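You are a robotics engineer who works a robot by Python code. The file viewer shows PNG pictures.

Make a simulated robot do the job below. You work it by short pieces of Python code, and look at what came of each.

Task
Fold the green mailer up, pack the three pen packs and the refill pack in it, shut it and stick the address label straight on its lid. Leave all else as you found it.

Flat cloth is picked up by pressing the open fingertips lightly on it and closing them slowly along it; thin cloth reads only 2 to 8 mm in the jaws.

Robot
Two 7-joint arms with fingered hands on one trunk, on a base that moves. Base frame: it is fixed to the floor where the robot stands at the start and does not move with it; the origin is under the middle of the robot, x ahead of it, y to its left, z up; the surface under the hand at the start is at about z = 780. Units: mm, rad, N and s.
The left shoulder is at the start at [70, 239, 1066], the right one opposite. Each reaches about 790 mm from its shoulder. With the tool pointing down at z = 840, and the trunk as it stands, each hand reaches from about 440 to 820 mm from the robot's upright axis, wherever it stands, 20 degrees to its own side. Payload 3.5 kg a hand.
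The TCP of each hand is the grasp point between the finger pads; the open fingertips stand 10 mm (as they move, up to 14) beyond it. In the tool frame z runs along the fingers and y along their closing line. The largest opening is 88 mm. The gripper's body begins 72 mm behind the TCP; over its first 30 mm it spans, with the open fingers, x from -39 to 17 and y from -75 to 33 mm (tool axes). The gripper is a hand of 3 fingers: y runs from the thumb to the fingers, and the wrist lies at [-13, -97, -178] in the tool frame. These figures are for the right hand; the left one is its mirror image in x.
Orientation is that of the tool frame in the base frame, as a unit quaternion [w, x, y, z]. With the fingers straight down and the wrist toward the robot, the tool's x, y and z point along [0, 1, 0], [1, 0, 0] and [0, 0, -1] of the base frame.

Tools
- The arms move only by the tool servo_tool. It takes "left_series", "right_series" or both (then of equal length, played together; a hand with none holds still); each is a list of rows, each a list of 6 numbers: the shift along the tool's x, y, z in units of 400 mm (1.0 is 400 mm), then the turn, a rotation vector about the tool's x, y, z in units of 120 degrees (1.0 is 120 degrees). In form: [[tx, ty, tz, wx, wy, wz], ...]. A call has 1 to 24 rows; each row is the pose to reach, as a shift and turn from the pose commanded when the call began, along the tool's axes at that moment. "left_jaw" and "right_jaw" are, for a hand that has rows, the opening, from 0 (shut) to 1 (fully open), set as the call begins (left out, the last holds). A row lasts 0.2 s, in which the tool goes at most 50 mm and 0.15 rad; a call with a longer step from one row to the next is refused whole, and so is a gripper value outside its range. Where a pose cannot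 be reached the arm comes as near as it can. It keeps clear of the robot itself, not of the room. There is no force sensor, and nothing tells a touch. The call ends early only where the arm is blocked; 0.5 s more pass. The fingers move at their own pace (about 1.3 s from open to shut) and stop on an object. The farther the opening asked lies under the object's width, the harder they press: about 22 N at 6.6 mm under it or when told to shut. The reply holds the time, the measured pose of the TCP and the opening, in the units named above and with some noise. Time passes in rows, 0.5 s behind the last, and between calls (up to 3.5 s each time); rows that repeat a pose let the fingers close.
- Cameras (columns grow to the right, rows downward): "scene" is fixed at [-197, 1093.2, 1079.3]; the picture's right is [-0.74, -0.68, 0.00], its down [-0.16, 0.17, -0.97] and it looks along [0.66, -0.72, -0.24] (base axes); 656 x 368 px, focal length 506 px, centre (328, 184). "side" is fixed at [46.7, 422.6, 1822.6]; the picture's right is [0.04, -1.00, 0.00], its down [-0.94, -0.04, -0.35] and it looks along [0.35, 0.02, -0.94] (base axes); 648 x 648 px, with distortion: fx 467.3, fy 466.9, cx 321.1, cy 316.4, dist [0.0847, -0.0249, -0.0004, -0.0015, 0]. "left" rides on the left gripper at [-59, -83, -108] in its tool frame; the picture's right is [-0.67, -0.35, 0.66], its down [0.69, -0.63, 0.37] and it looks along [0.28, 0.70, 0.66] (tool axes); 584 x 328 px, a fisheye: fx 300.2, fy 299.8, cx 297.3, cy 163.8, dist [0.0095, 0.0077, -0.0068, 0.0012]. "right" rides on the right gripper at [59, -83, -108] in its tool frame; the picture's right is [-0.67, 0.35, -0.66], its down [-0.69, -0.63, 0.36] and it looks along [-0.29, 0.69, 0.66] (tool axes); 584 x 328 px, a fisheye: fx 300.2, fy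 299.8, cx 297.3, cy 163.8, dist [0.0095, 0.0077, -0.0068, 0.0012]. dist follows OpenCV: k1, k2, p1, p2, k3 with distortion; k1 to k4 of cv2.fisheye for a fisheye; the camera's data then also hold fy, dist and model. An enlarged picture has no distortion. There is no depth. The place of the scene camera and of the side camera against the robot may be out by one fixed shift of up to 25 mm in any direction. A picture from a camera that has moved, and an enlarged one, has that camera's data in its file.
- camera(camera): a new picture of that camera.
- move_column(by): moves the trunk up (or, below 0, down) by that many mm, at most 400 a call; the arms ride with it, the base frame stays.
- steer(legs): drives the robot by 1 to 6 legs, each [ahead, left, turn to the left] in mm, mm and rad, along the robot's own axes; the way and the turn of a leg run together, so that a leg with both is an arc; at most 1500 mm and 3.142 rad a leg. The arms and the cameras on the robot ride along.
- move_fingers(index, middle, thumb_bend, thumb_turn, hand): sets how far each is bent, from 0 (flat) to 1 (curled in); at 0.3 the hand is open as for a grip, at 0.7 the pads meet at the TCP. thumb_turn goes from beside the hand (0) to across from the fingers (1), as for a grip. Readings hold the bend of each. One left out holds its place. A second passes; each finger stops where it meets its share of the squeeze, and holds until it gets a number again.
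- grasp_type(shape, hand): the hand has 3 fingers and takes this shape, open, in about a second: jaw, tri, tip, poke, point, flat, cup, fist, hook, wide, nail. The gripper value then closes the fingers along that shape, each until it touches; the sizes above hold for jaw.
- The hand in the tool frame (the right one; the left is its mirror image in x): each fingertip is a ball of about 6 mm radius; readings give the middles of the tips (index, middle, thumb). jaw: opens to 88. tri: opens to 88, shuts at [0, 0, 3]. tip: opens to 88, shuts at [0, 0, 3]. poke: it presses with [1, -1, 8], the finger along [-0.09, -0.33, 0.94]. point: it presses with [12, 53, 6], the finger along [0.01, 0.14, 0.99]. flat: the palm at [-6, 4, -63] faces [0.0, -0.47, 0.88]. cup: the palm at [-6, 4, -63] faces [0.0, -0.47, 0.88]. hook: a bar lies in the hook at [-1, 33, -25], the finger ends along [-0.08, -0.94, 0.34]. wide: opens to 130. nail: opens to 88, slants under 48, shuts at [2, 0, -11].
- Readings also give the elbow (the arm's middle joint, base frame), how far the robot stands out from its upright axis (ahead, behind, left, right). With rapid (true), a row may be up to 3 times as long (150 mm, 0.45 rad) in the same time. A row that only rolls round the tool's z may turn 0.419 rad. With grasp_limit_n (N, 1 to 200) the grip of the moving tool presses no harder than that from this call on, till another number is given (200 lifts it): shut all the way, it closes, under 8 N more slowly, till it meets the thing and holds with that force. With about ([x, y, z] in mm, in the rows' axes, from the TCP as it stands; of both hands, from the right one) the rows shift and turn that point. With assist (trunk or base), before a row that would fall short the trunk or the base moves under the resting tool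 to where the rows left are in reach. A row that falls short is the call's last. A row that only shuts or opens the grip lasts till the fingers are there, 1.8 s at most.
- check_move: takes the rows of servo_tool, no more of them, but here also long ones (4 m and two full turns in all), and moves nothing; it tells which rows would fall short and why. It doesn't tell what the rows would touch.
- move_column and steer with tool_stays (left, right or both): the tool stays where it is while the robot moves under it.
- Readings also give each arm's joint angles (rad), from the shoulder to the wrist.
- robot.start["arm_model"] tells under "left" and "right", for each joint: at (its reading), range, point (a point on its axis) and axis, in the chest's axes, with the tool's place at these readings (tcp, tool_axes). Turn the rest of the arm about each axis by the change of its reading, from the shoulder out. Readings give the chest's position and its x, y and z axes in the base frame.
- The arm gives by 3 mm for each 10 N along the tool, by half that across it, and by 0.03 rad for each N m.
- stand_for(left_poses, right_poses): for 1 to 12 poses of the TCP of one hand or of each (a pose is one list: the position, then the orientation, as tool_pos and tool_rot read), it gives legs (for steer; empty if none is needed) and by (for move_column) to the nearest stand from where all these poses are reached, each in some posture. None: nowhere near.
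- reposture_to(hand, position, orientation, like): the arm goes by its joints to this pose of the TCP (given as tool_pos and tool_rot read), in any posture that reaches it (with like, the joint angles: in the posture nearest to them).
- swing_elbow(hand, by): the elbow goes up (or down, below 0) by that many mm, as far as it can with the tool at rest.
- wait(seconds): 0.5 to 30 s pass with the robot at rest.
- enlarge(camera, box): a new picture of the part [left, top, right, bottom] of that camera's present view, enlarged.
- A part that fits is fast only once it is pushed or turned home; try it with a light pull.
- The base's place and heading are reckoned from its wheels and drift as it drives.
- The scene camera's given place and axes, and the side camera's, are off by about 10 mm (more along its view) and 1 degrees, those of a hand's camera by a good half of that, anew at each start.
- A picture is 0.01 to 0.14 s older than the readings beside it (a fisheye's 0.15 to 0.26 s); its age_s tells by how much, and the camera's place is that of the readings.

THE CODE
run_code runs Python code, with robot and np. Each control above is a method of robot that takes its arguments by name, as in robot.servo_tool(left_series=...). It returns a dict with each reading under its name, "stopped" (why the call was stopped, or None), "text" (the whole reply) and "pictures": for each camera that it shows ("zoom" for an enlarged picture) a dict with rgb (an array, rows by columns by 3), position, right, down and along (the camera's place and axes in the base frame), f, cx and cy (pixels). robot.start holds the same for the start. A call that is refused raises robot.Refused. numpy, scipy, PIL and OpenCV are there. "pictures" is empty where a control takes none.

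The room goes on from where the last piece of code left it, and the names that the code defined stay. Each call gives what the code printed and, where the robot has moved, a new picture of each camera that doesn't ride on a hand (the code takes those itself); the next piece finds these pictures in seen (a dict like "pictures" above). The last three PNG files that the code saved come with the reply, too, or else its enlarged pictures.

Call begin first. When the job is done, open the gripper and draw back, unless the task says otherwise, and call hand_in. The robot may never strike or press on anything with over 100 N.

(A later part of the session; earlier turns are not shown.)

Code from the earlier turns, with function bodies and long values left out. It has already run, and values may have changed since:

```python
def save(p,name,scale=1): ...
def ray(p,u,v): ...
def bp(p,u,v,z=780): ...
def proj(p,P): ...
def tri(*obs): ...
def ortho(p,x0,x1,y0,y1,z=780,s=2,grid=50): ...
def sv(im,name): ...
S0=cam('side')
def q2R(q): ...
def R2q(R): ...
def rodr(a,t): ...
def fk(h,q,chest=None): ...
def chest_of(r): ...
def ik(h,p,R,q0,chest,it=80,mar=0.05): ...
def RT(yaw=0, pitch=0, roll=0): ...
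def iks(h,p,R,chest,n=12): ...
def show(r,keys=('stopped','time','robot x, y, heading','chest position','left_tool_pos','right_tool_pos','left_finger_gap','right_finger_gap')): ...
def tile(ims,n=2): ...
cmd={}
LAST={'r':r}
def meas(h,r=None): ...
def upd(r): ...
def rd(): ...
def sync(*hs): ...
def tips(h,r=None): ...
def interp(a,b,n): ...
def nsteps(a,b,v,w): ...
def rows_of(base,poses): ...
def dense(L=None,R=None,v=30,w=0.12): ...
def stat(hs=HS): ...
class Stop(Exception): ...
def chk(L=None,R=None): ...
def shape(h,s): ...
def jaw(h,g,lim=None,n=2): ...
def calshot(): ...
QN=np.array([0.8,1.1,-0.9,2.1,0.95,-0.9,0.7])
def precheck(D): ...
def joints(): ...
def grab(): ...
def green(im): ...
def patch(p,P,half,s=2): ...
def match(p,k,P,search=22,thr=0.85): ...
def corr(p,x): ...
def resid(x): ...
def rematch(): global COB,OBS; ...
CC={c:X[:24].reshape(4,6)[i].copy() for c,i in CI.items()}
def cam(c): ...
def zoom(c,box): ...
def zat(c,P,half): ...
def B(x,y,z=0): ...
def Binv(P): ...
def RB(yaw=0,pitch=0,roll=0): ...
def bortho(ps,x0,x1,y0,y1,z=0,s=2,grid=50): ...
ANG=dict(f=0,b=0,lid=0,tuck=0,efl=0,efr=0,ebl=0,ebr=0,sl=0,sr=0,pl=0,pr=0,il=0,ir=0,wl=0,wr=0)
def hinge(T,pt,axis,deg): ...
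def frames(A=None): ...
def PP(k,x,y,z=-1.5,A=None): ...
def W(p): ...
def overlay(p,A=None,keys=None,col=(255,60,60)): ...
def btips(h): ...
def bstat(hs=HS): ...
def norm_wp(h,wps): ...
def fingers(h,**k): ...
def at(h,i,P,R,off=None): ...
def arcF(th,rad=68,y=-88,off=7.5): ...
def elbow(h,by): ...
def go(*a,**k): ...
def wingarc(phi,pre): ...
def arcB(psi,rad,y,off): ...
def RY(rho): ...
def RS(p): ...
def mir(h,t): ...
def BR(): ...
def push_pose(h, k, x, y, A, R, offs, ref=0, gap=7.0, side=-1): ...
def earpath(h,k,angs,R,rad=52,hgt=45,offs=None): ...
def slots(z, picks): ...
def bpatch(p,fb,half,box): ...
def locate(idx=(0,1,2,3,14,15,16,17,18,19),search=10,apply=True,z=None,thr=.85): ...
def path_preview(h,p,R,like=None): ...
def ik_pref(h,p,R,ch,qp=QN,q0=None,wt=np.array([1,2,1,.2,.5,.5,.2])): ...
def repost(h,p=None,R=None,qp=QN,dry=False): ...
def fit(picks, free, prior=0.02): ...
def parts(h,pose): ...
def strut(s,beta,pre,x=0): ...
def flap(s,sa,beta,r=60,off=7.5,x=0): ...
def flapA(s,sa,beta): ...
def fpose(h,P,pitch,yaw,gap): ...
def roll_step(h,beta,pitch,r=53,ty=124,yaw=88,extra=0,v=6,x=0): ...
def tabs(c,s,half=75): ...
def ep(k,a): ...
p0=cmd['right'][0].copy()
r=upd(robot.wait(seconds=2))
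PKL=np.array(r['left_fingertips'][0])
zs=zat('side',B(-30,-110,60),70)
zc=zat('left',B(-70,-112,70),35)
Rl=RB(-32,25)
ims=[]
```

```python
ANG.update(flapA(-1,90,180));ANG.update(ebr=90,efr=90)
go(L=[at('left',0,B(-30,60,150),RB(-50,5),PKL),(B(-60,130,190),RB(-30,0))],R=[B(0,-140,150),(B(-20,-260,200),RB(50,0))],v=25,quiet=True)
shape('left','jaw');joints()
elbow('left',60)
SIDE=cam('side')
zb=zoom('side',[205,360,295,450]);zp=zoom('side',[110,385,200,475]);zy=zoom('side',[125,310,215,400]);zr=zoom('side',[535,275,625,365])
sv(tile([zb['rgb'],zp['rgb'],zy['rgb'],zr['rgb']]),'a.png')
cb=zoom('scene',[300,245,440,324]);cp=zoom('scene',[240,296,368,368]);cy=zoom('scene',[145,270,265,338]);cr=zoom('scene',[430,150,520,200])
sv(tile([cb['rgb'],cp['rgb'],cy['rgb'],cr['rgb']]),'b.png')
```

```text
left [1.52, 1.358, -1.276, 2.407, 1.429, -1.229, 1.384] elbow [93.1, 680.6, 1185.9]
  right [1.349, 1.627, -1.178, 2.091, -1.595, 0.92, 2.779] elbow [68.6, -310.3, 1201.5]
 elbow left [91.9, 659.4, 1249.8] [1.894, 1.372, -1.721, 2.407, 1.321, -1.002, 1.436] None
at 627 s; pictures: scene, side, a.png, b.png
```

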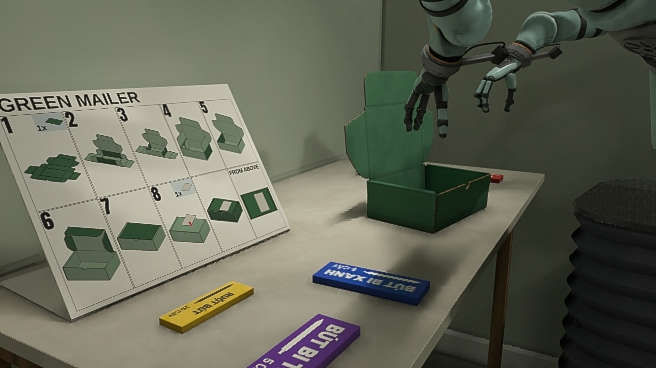

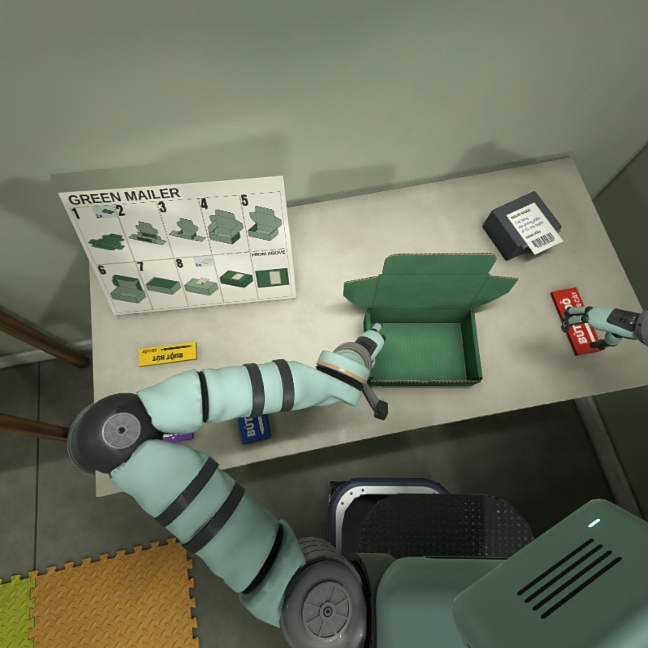

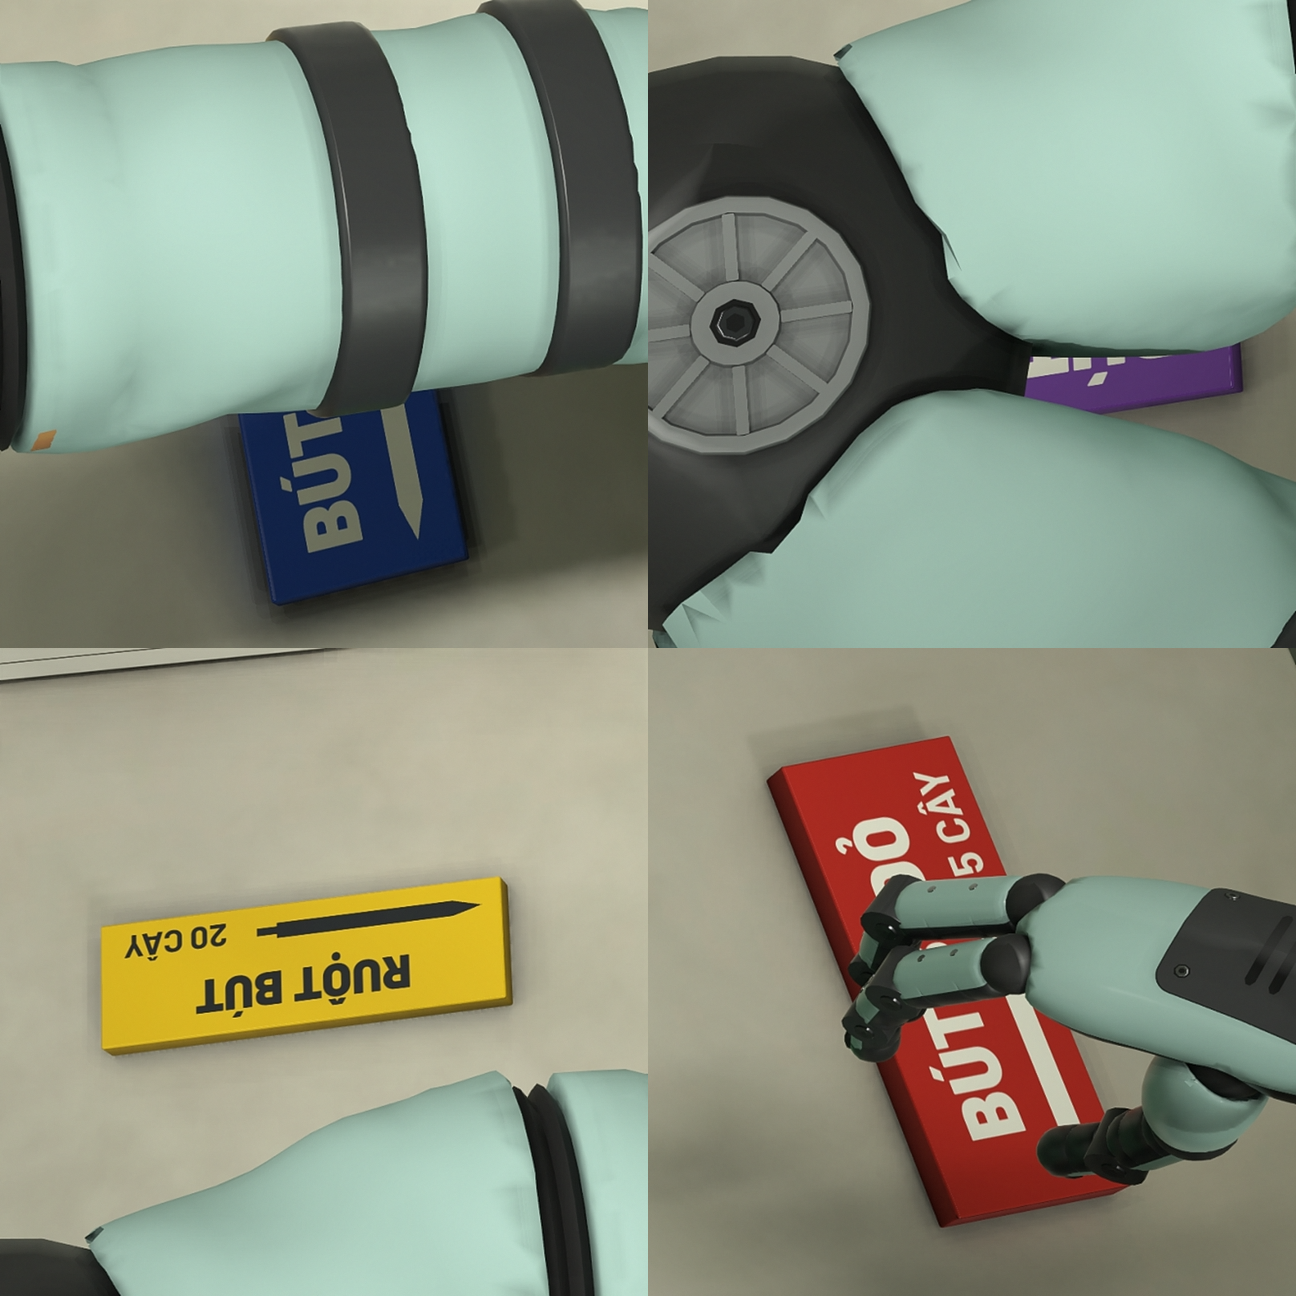

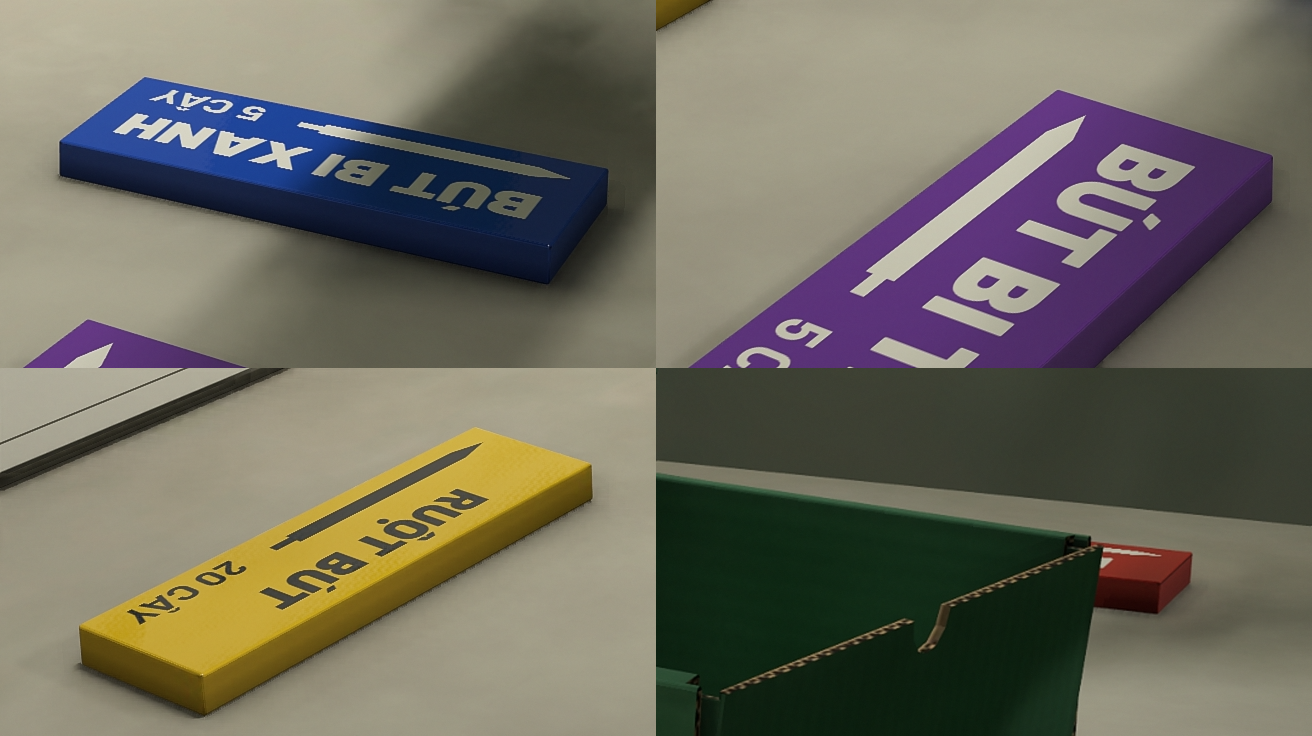

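```python
rd(); stat(); joints()
ps=cam('side'); pc=cam('scene')
save(ps,'a.png',1.5); save(pc,'b.png',1.5)
```

```text
 left tcp [271.6 351.8 971.4] err [-3.3 -0.7 -0.9] rot err [ 0.1 -0.1  0. ] gap 82.4 tips [[311.9, 324.6, 969.7], [319.9, 336.6, 968.3], [227.3, 374.5, 970.8]]
 right tcp [332.1 -35.8 983.4] err [ 0.2 -0.4  1.1] rot err [-0.1  0.   0.1] gap 37.9 tips [[343.3, -11.9, 979.1], [355.3, -20.1, 980.2], [315.6, -56.8, 980.9]]
  left [1.892, 1.372, -1.719, 2.407, 1.321, -1.004, 1.436] elbow [91.9, 659.4, 1249.8]
  right [1.358, 1.627, -1.192, 2.091, -1.593, 0.915, 2.779] elbow [68.7, -309.6, 1201.5]
at 628 s; pictures: scene, side, a.png, b.png
```

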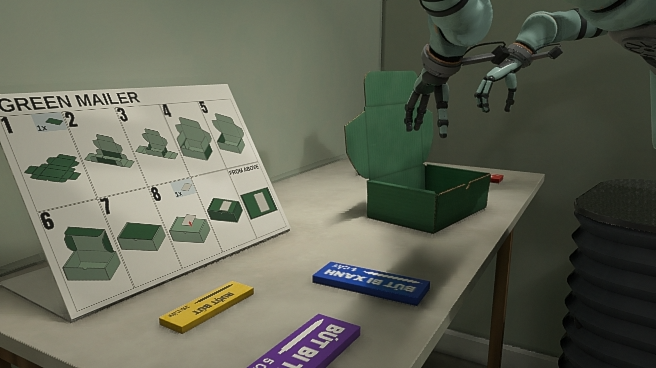

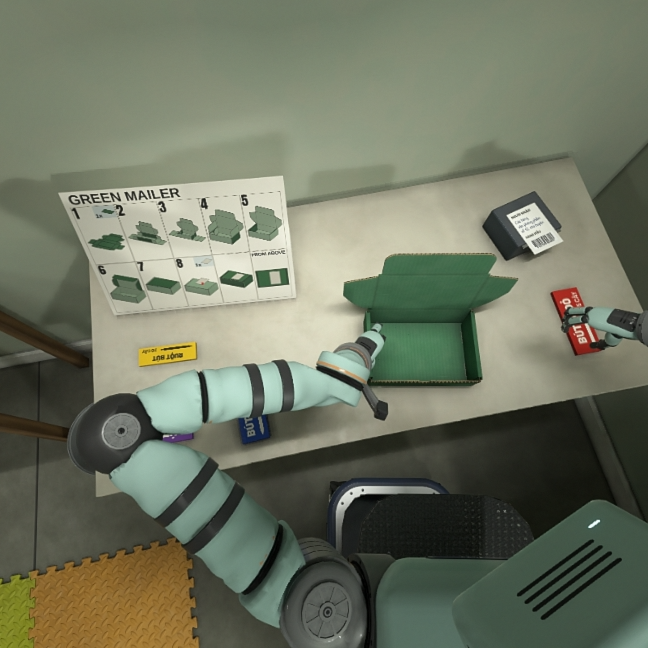

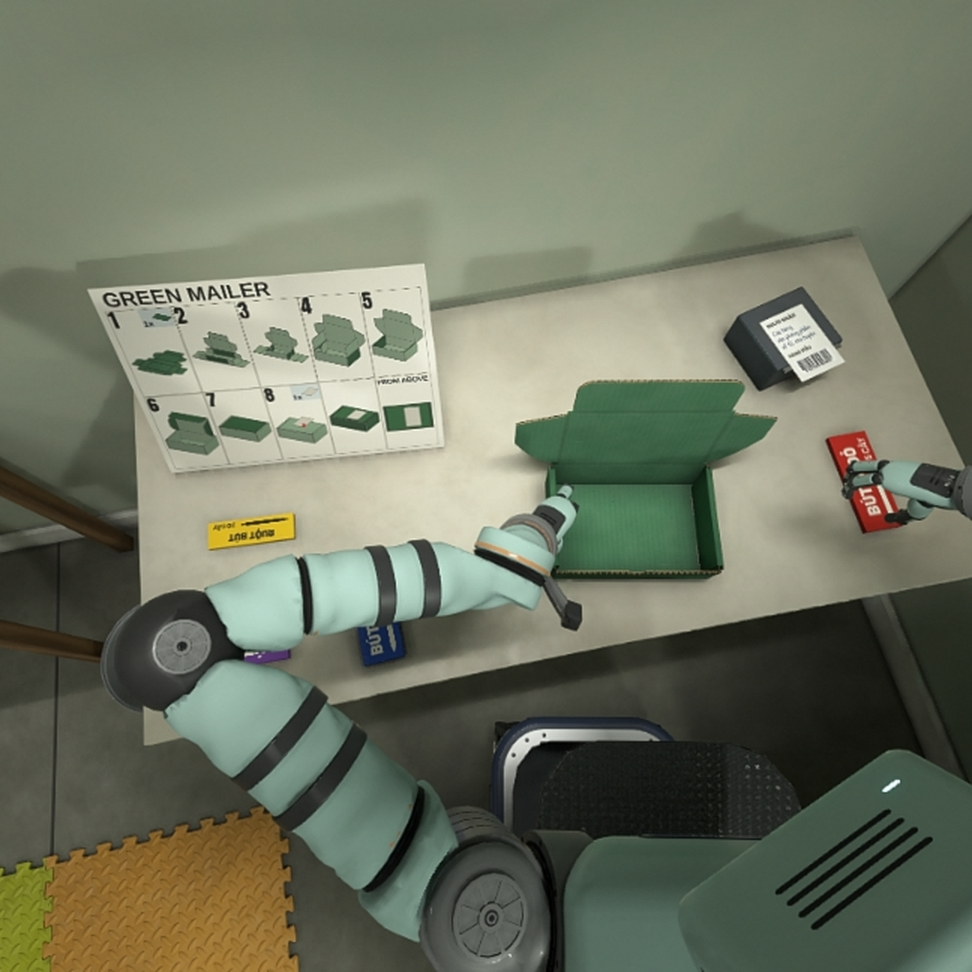

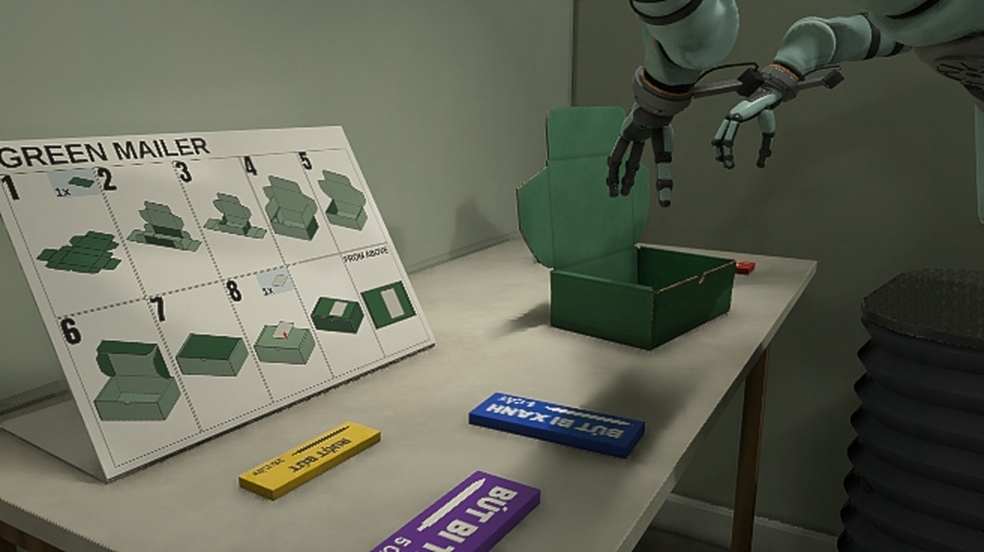

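```python
np.set_printoptions(precision=1,suppress=True)
for nm,p,pts,z in [('blue',cb,[(144,77),(608,168),(549,245),(60,142)],795),('purple',cp,[(402,89),(617,155)],795),('yel',cy,[(474,59),(591,96),(204,308),(80,259)],792),('yel side',zy,[(101,279),(500,228),(505,350),(103,400)],792),('red',zr,[(135,119),(302,88),(301,570)],795),('blue side',zb,[(275,600),(467,558)],795)]:
    print(nm,[bp(p,u,v,z).round(1).tolist() for u,v in pts])
print('bottoms',bp(cb,549,283,779.3),bp(cb,60,176,779.3),bp(cp,616,200,779.3),bp(cy,204,346,779.3),bp(cy,591,130,779.3))
s0=corr(S0,CC['side'])
sv(ortho(s0,50,450,480,920,z=795,s=2),'a.png')
sv(ortho(s0,320,560,-260,-20,z=795,s=3),'b.png')
z6=zoom('scene',[40,200,290,300]);save(z6,'c.png',1.5)
```

```text
blue [[281.8, 590.7, 795.0], [135.5, 547.2, 795.0], [120.0, 601.6, 795.0], [265.2, 645.6, 795.0]]
purple [[182.0, 718.6, 795.0], [126.3, 707.3, 795.0]]
yel [[337.4, 730.5, 792.0], [298.7, 723.6, 792.0], [276.2, 844.8, 792.0], [314.4, 852.2, 792.0]]
yel side [[320.0, 849.5, 792.0], [342.4, 726.4, 792.0], [303.0, 719.5, 792.0], [281.4, 842.1, 792.0]]
red [[501.1, -90.9, 795.0], [514.5, -146.3, 795.0], [351.7, -124.5, 795.0]]
blue side [[123.9, 594.3, 795.0], [138.4, 539.1, 795.0]]
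bottoms [124.2 594.  779.3] [272.4 638.4 779.3] [131.3 701.1 779.3] [282.6 841.8 779.3] [304.8 719.3 779.3]
at 628 s; pictures: a.png, b.png, c.png
```

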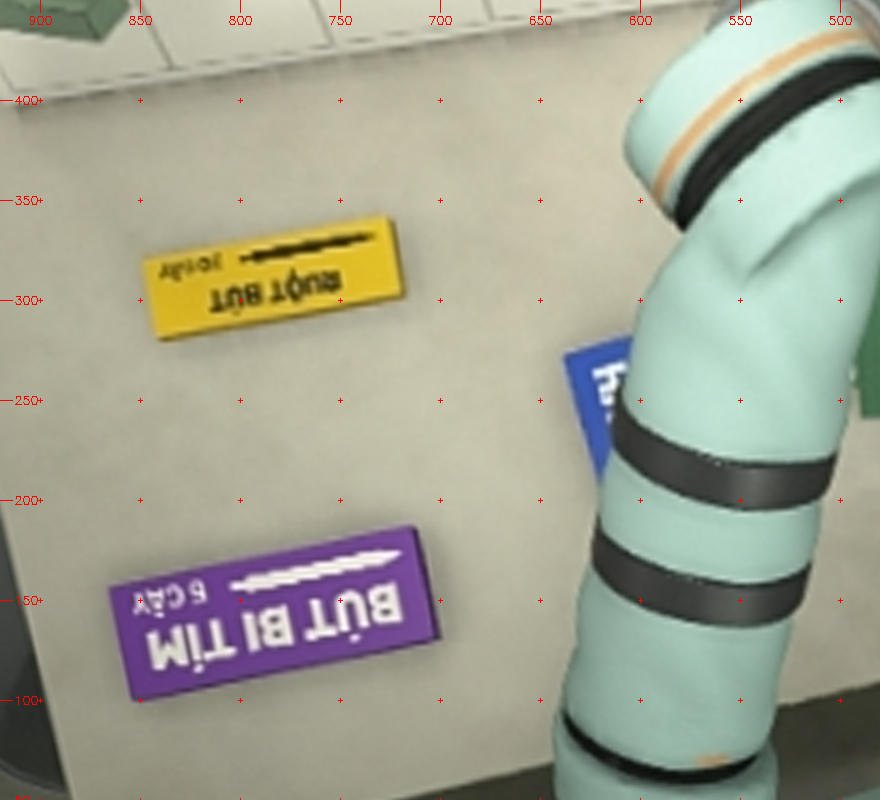

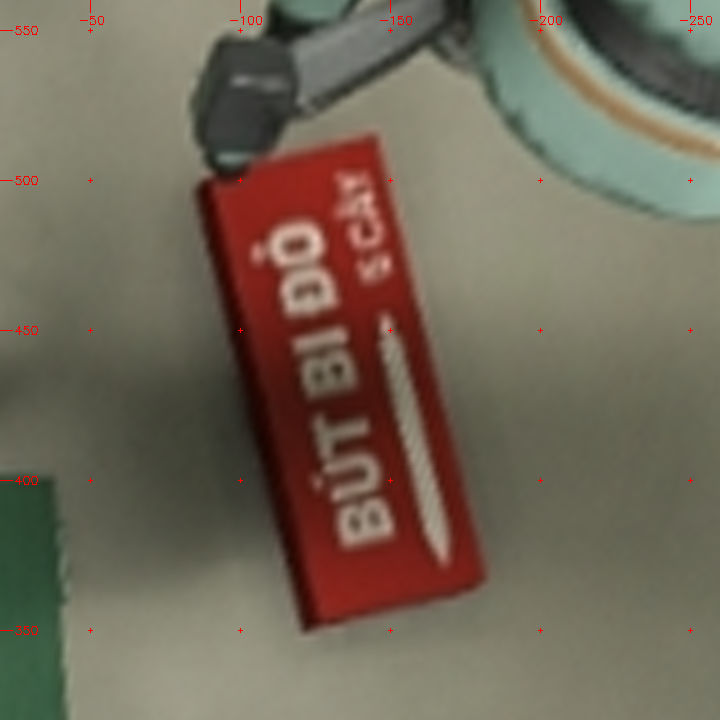

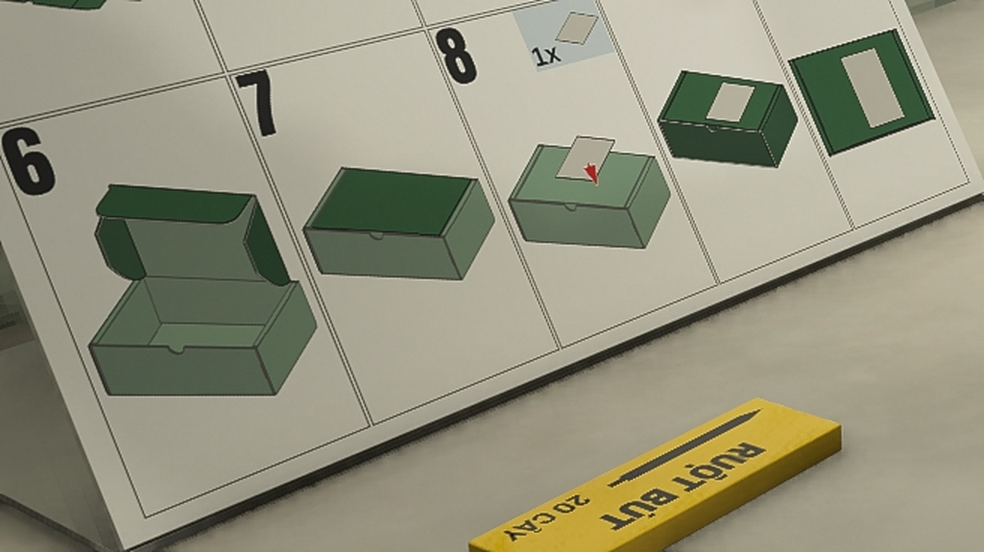

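```python
PK={'blue':(np.array([205.8,589.6]),16.3-90,56,12),'purple':(np.array([143.5,784.0]),11.4,56,12),'yellow':(np.array([311.9,785.5]),10.2,40,9),'red':(np.array([434.5,-137.4]),102.7,56,12)}
TZ=779.3
c,yw,w_,h_=PK['blue']
go(L=[(np.array([c[0]+20,480,940]),RT(-55,0)),(np.array([*c,880]),RT(yw,0))],v=40)
joints()
for g in (0.85,0.62,0.44):
    jaw('left',g); r=LAST['r']
    p,R=meas('left')
    print(g,r['left_opening'] if 'left_opening' in r else '',[(R.T@(np.array(t)-p)).round(1).tolist() for t in tips('left')])
jaw('left',0.9)
print([k for k in LAST['r'].keys()])
pl=cam('left');save(pl,'a.png',1.5)
```

```text
left tcp [204.5 590.6 878.9] err [-1.3  1.  -1.1] rot err [-0.2 -0.4  0. ] gap 82.5 tips [[212.8, 542.7, 877.4], [227.0, 545.2, 876.0], [190.2, 638.3, 878.2]]
  left [1.496, 1.869, -1.873, 1.963, 2.728, -0.888, -1.328] elbow [-50.1, 724.3, 1215.6]
  right [1.358, 1.625, -1.192, 2.089, -1.593, 0.915, 2.779] elbow [67.8, -306.5, 1199.0]
0.85  [[-5.5, 43.2, 4.5], [8.8, 44.0, 2.3], [0.2, -44.3, 2.6]]
0.62  [[-5.0, 33.5, 3.9], [8.8, 33.7, 3.6], [-0.1, -33.3, 2.9]]
0.44  [[-4.8, 25.2, 3.4], [8.4, 24.9, 3.6], [-0.4, -25.4, 1.8]]
['stopped', 'text', 'time', 'left_tool_pos', 'left_tool_rot', 'left_finger_gap', 'left_shape', 'left_bend', 'left_fingertips', 'left_joint angles', 'left_elbow', 'right_tool_pos', 'right_tool_rot', 'right_finger_gap', 'right_shape', 'right_bend', 'right_fingertips', 'right_joint angles', 'right_elbow', "left joints allow a turn about the tool's z of", 'trunk travel left (down, up)', 'robot x, y, heading', 'stands out', 'chest position', 'chest axes', 'pictures']
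at 636 s; pictures: scene, side, a.png
```

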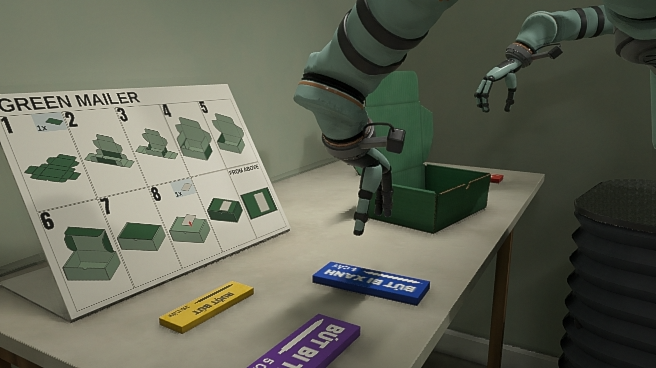

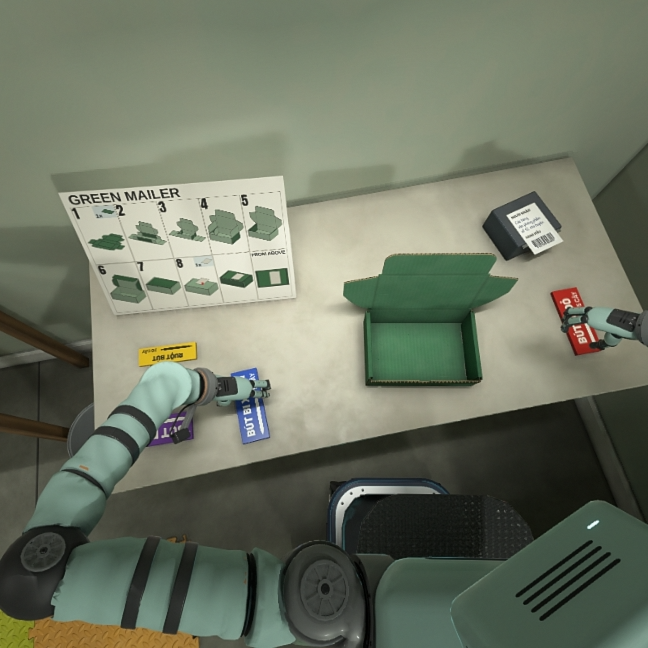

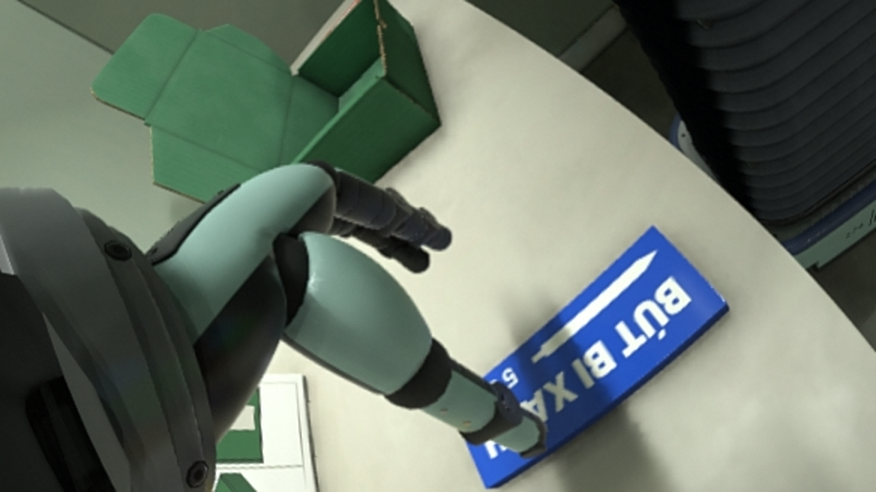

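```python
print([bp(pl,u/1.5,v/1.5,791.3).round(1).tolist() for u,v in [(654,226),(727,302),(486,484)]])
def pick(h,name,lim=14,dz=11.2):
    c,yw,w_,h_=PK[name];R=RT(yw,0);K='L' if h=='left' else 'R';J='lj' if h=='left' else 'rj'
    go(**{K:(np.array([*c,TZ+35]),R),J:min(1,(w_+22)/88)},v=25,quiet=True)
    p,_=meas(h);e=np.array([*c,TZ+35])-p
    go(**{K:(np.array([*c,TZ+dz])+e,R)},v=10)
    r=jaw(h,0,lim=lim,n=3);print('gap',r[h+'_finger_gap'])
    go(**{K:cmd[h][0]+[0,0,30]},v=8)
pick('left','blue')
z=zat('scene',meas('left')[0]+[0,0,0],130);save(z,'a.png',1.2)
```

```text
[[141.2, 540.2, 791.3], [125.0, 594.6, 791.3], [273.6, 636.0, 791.3]]
 left tcp [206.1 588.2 789.5] err [-0.5 -1.  -2.5] rot err [-0.2 -0.3  0.1] gap 78.7 tips [[213.7, 544.7, 786.7], [227.3, 547.8, 786.9], [192.8, 632.5, 786.1]]
gap 51.6
 left tcp [204.9 588.9 820.5] err [-1.7 -0.3 -1.5] rot err [-0.1 -0.4  0. ] gap 51.5 tips [[209.0, 557.9, 817.9], [222.4, 561.6, 817.8], [195.5, 621.8, 817.5]]
at 641 s; pictures: scene, side, a.png
```

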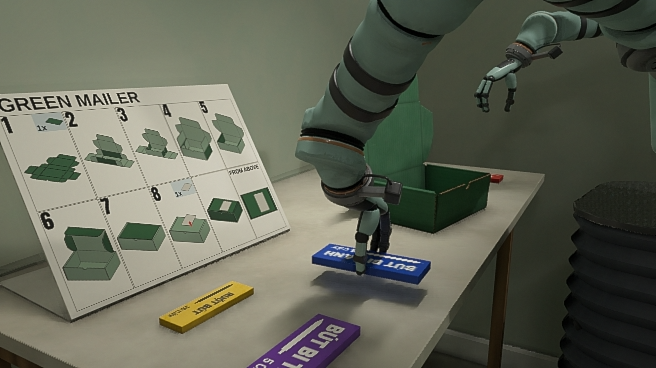

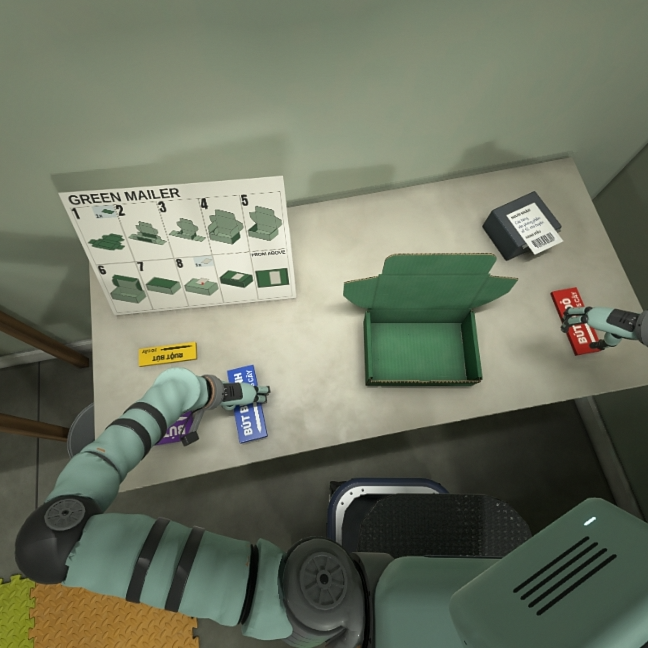

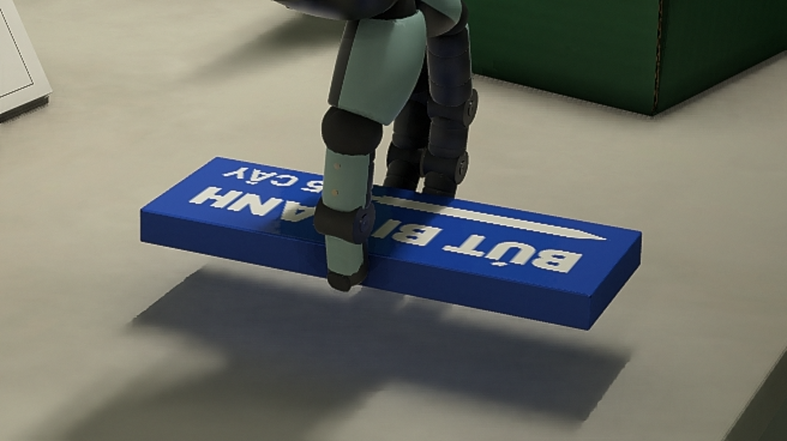

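```python
go(L=[np.array([205,590,905.]),(B(-50,150,125),RB(-15,0)),(B(-5,0,120),RB(0,0))],v=25,w=.09)
joints()
pl=cam('left');save(pl,'a.png',1.5)
z=zat('scene',B(0,0,90),170);save(z,'b.png',1.2)
```

```text
left tcp [334.4 224.7 903.2] err [-1.1 -0.3  0.9] rot err [-0.2 -0.3 -0.1] gap 51.5 tips [[365.5, 221.2, 900.7], [365.1, 235.1, 900.5], [300.2, 223.4, 900.1]]
  left [1.698, 0.665, -1.564, 1.979, 1.368, -1.67, 2.327] elbow [217.5, 507.7, 1166.7]
  right [1.354, 1.625, -1.196, 2.091, -1.595, 0.911, 2.782] elbow [68.4, -305.8, 1200.2]
at 646 s; pictures: scene, side, a.png, b.png
```

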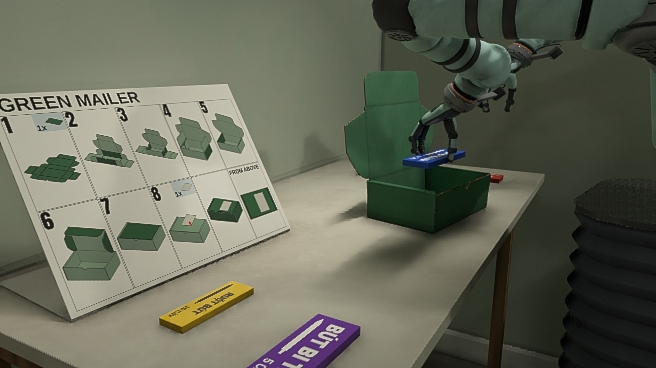

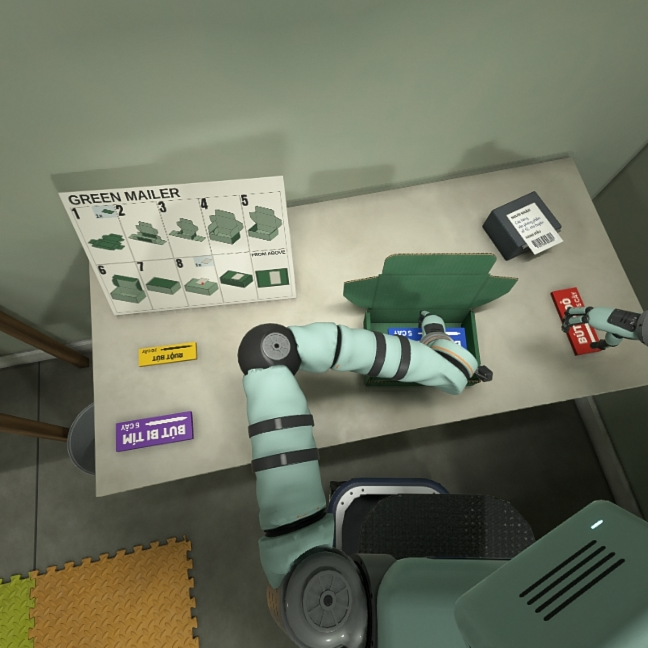

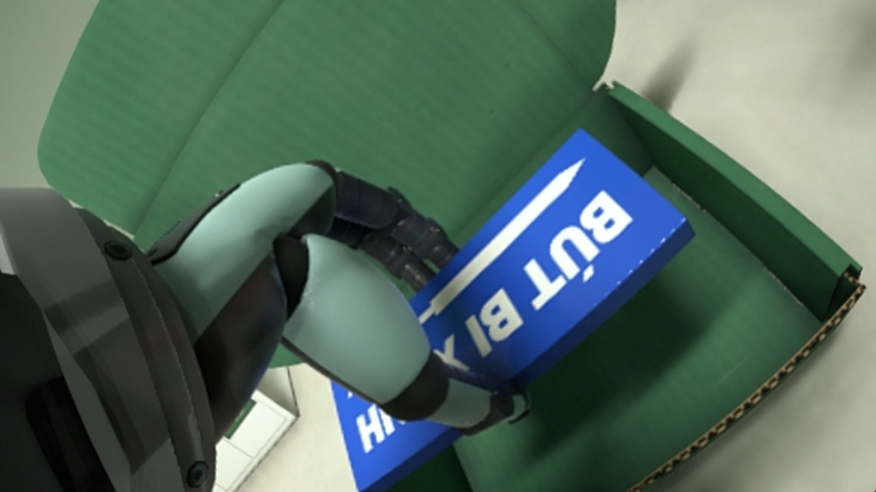

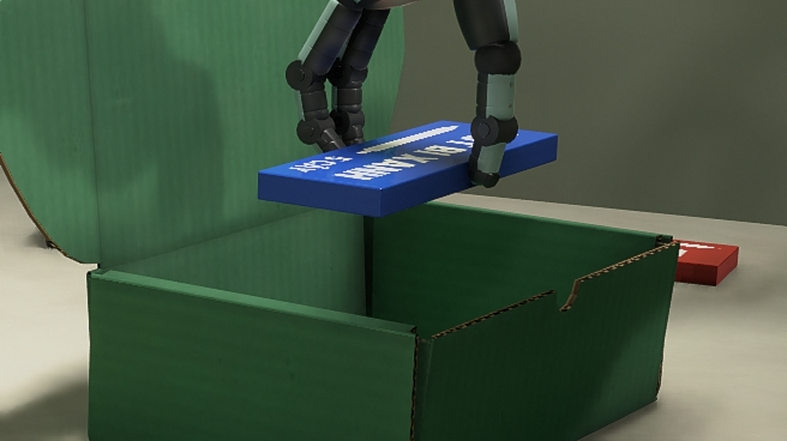

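```python
def place(h,z,x=3,y=0,w_=56,yaw=0):
    K='L' if h=='left' else 'R'
    go(**{K:(B(x,y,z+25),RB(yaw,0))},v=22,quiet=True)
    e=B(x,y,z+25)-meas(h)[0]
    go(**{K:(B(x,y,z)+e,RB(yaw,0))},v=8,quiet=True);bstat([h])
    jaw(h,(w_+14)/88,n=3)
    go(**{K:[(B(x,y,z+25)+e,RB(yaw,0))]},v=12,quiet=True)
    go(**{K:[(B(-25,y,130),RB(yaw,0))]},v=30,quiet=True)
place('left',10.2)
pl=cam('left');save(pl,'a.png',1.5)
c,yw,w_,h_=PK['purple']
go(L=[(B(-70,200,135),RB(0,0)),(np.array([*c,880]),RT(yw,0))],v=45,lj=0.9)
joints()
pl=cam('left');save(pl,'b.png',1.5)
```

```text
left box tcp [ 3.5 -0.1 11.8] err [-1.4 -0.   2.7] tips [[34.1, -4.2, 9.1], [34.6, 8.9, 9.1], [-30.7, 0.1, 8.7]] bend [0.47, 0.47, 0.46, 0.99]
 left tcp [140.6 784.8 877.6] err [-2.9  0.8 -2.4] rot err [-0.3 -0.4  0.1] gap 78.7 tips [[186.6, 788.4, 874.9], [183.4, 802.6, 874.8], [95.8, 775.7, 875.0]]
  left [1.504, 2.278, -2.098, 1.957, 1.857, -0.269, 0.007] elbow [-172.3, 703.7, 1233.4]
  right [1.372, 1.627, -1.204, 2.087, -1.588, 0.915, 2.779] elbow [69.3, -308.3, 1200.6]
at 657 s; pictures: scene, side, a.png, b.png
```

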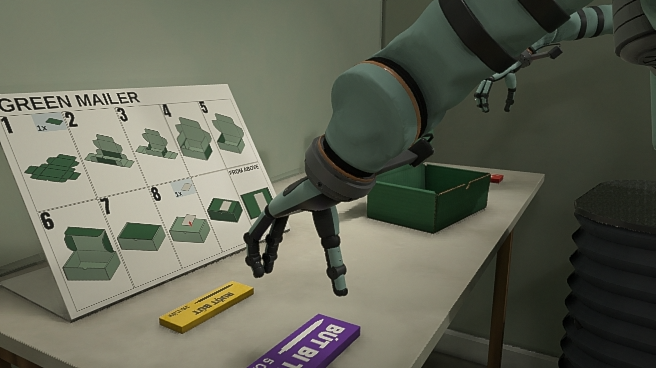

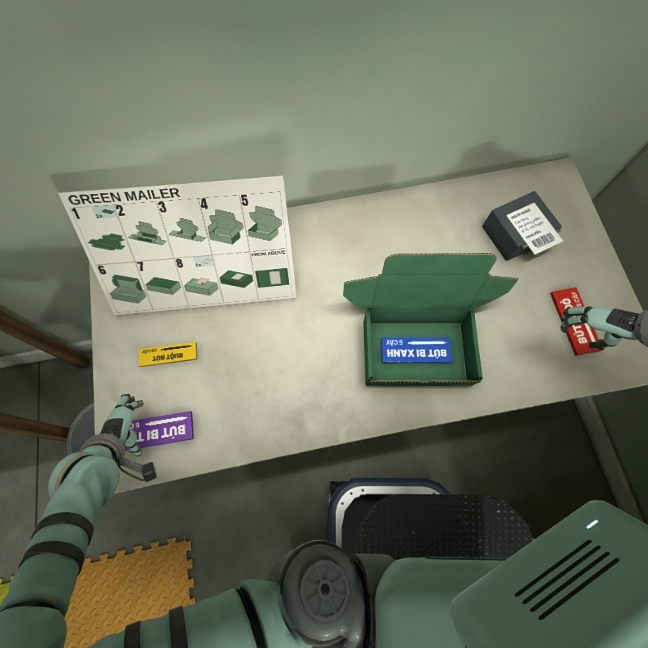

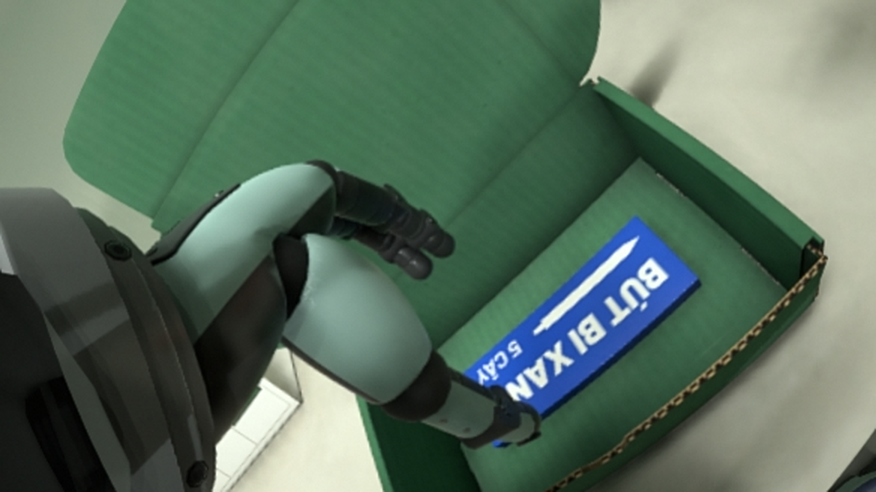

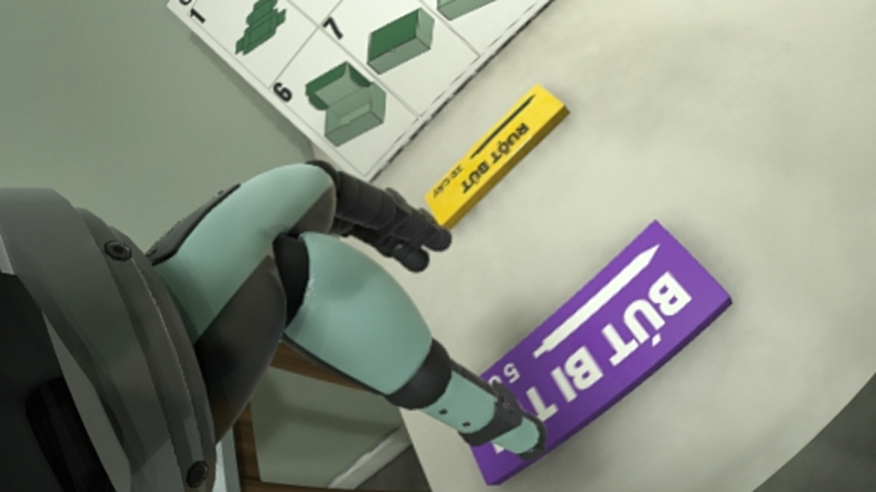

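```python
print([bp(pl,u/1.5,v/1.5,791.3).round(1).tolist() for u,v in [(656,220),(730,295),(487,482)]])
pick('left','purple')
g=LAST['r']['left_finger_gap']
assert 46<g<58
go(L=[np.array([150,780,905.]),(B(-50,150,125),RB(0,0)),(B(-5,0,120),RB(0,0))],v=28,w=.09)
joints()
z=zat('scene',B(0,0,90),170);save(z,'b.png',1.2)
```

```text
[[186.9, 712.8, 791.3], [131.6, 701.3, 791.3], [102.0, 852.3, 791.3]]
 left tcp [144.5 784.7 789.9] err [-1.6 -0.2 -3.2] rot err [-0.4 -0.3  0.1] gap 77.4 tips [[190.5, 788.3, 787.1], [186.8, 802.3, 787.1], [100.9, 775.6, 788.0]]
gap 53.0
 left tcp [145.2 783.5 821.9] err [-0.9 -1.4 -1.2] rot err [-0.3 -0.4  0.1] gap 53.0 tips [[177.0, 784.5, 817.3], [175.1, 798.1, 819.2], [113.5, 776.8, 818.9]]
 left tcp [334.2 223.7 903. ] err [-1.3 -1.3  0.7] rot err [-0.2 -0.1 -0.1] gap 53.0 tips [[365.7, 219.7, 898.3], [366.0, 233.4, 900.2], [301.8, 222.1, 900.2]]
  left [1.927, 0.637, -1.812, 1.972, 1.365, -1.419, 2.374] elbow [215.7, 482.2, 1224.1]
  right [1.367, 1.623, -1.21, 2.091, -1.595, 0.906, 2.784] elbow [69.3, -310.2, 1205.7]
at 669 s; pictures: scene, side, b.png
```

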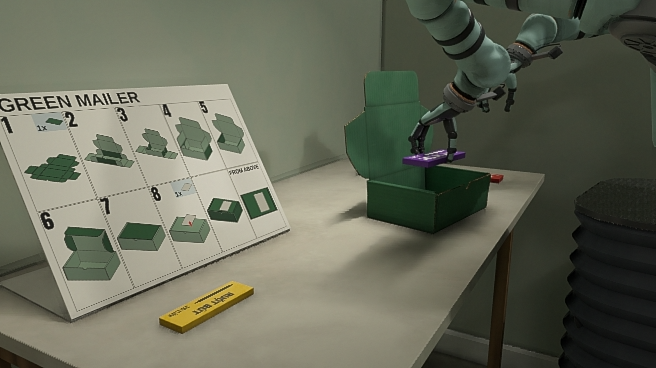

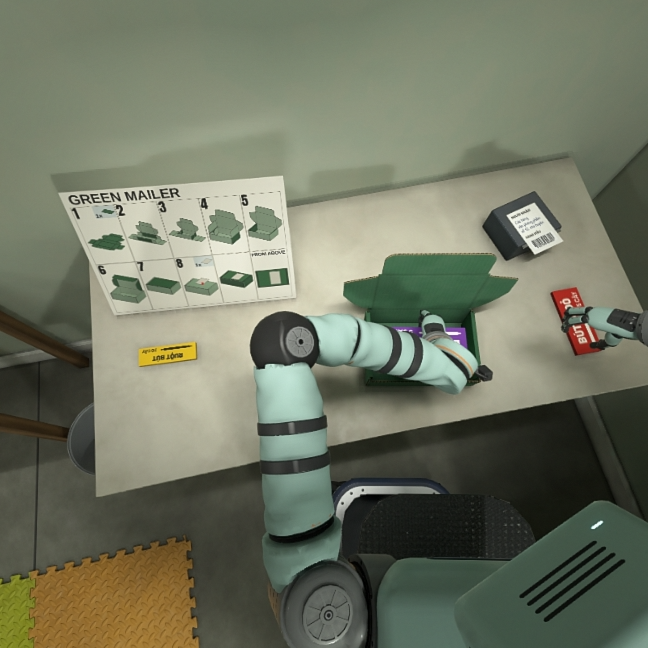

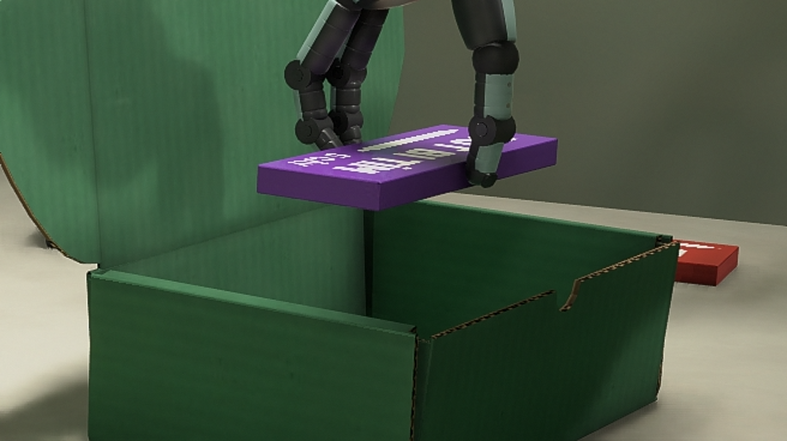

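```python
place('left',21.5)
pl=cam('left');save(pl,'a.png',1.5)
c,yw,w_,h_=PK['yellow']
go(L=[(B(-70,200,135),RB(0,0)),(np.array([c[0]-60,c[1]-60,900]),RT(yw,0)),(np.array([*c,870]),RT(yw,0))],v=45,lj=0.72)
joints()
pl=cam('left');save(pl,'b.png',1.5)
c,yw,w_,h_=PK['red']
ch=chest_of(LAST['r'])
for y_,pt in ((102.7,0),(102.7-180,0)):
  for dz in (10,90):
    q,e=ik_pref('right',np.array([*c,TZ+dz]),RT(y_,pt),ch,QN);print(y_,dz,np.round(q,2).tolist(),e)
print(LAST['r']['trunk travel left (down, up)'],LAST['r']['chest position'])
```

```text
left box tcp [ 3.5  0.2 22.9] err [-1.   0.3  1. ] tips [[35.1, -4.0, 20.0], [34.6, 9.2, 19.9], [-30.8, -0.2, 19.8]] bend [0.47, 0.47, 0.46, 0.99]
 left tcp [310.3 788.5 868.7] err [-1.6  3.  -1.3] rot err [-0.3 -0.2  0.1] gap 65.5 tips [[347.3, 790.2, 865.6], [346.3, 804.2, 865.5], [272.3, 781.2, 865.6]]
  left [1.538, 1.772, -2.012, 1.538, 1.972, -0.337, 0.164] elbow [-21.7, 722.9, 1207.9]
  right [1.374, 1.632, -1.203, 2.094, -1.588, 0.915, 2.78] elbow [65.3, -310.0, 1203.3]
102.7 10 [1.1, 0.76, -0.61, 0.5, 2.33, -1.99, -1.28] 6.200467767011621e-05
102.7 90 [1.13, 0.93, -0.68, 0.78, 2.52, -2.07, -1.03] 0.0005451173772072698
-77.3 10 [1.06, 0.9, -1.06, 1.39, 1.41, -2.09, 2.8] 8.074068608127375e-05
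-77.3 90 [0.81, 0.45, -0.1, 1.49, 1.06, -2.81, 2.61] 0.0005048032212142977
[-212.0, 242.0] [-124.6, 194.9, 1132.9]
at 679 s; pictures: scene, side, a.png, b.png
```

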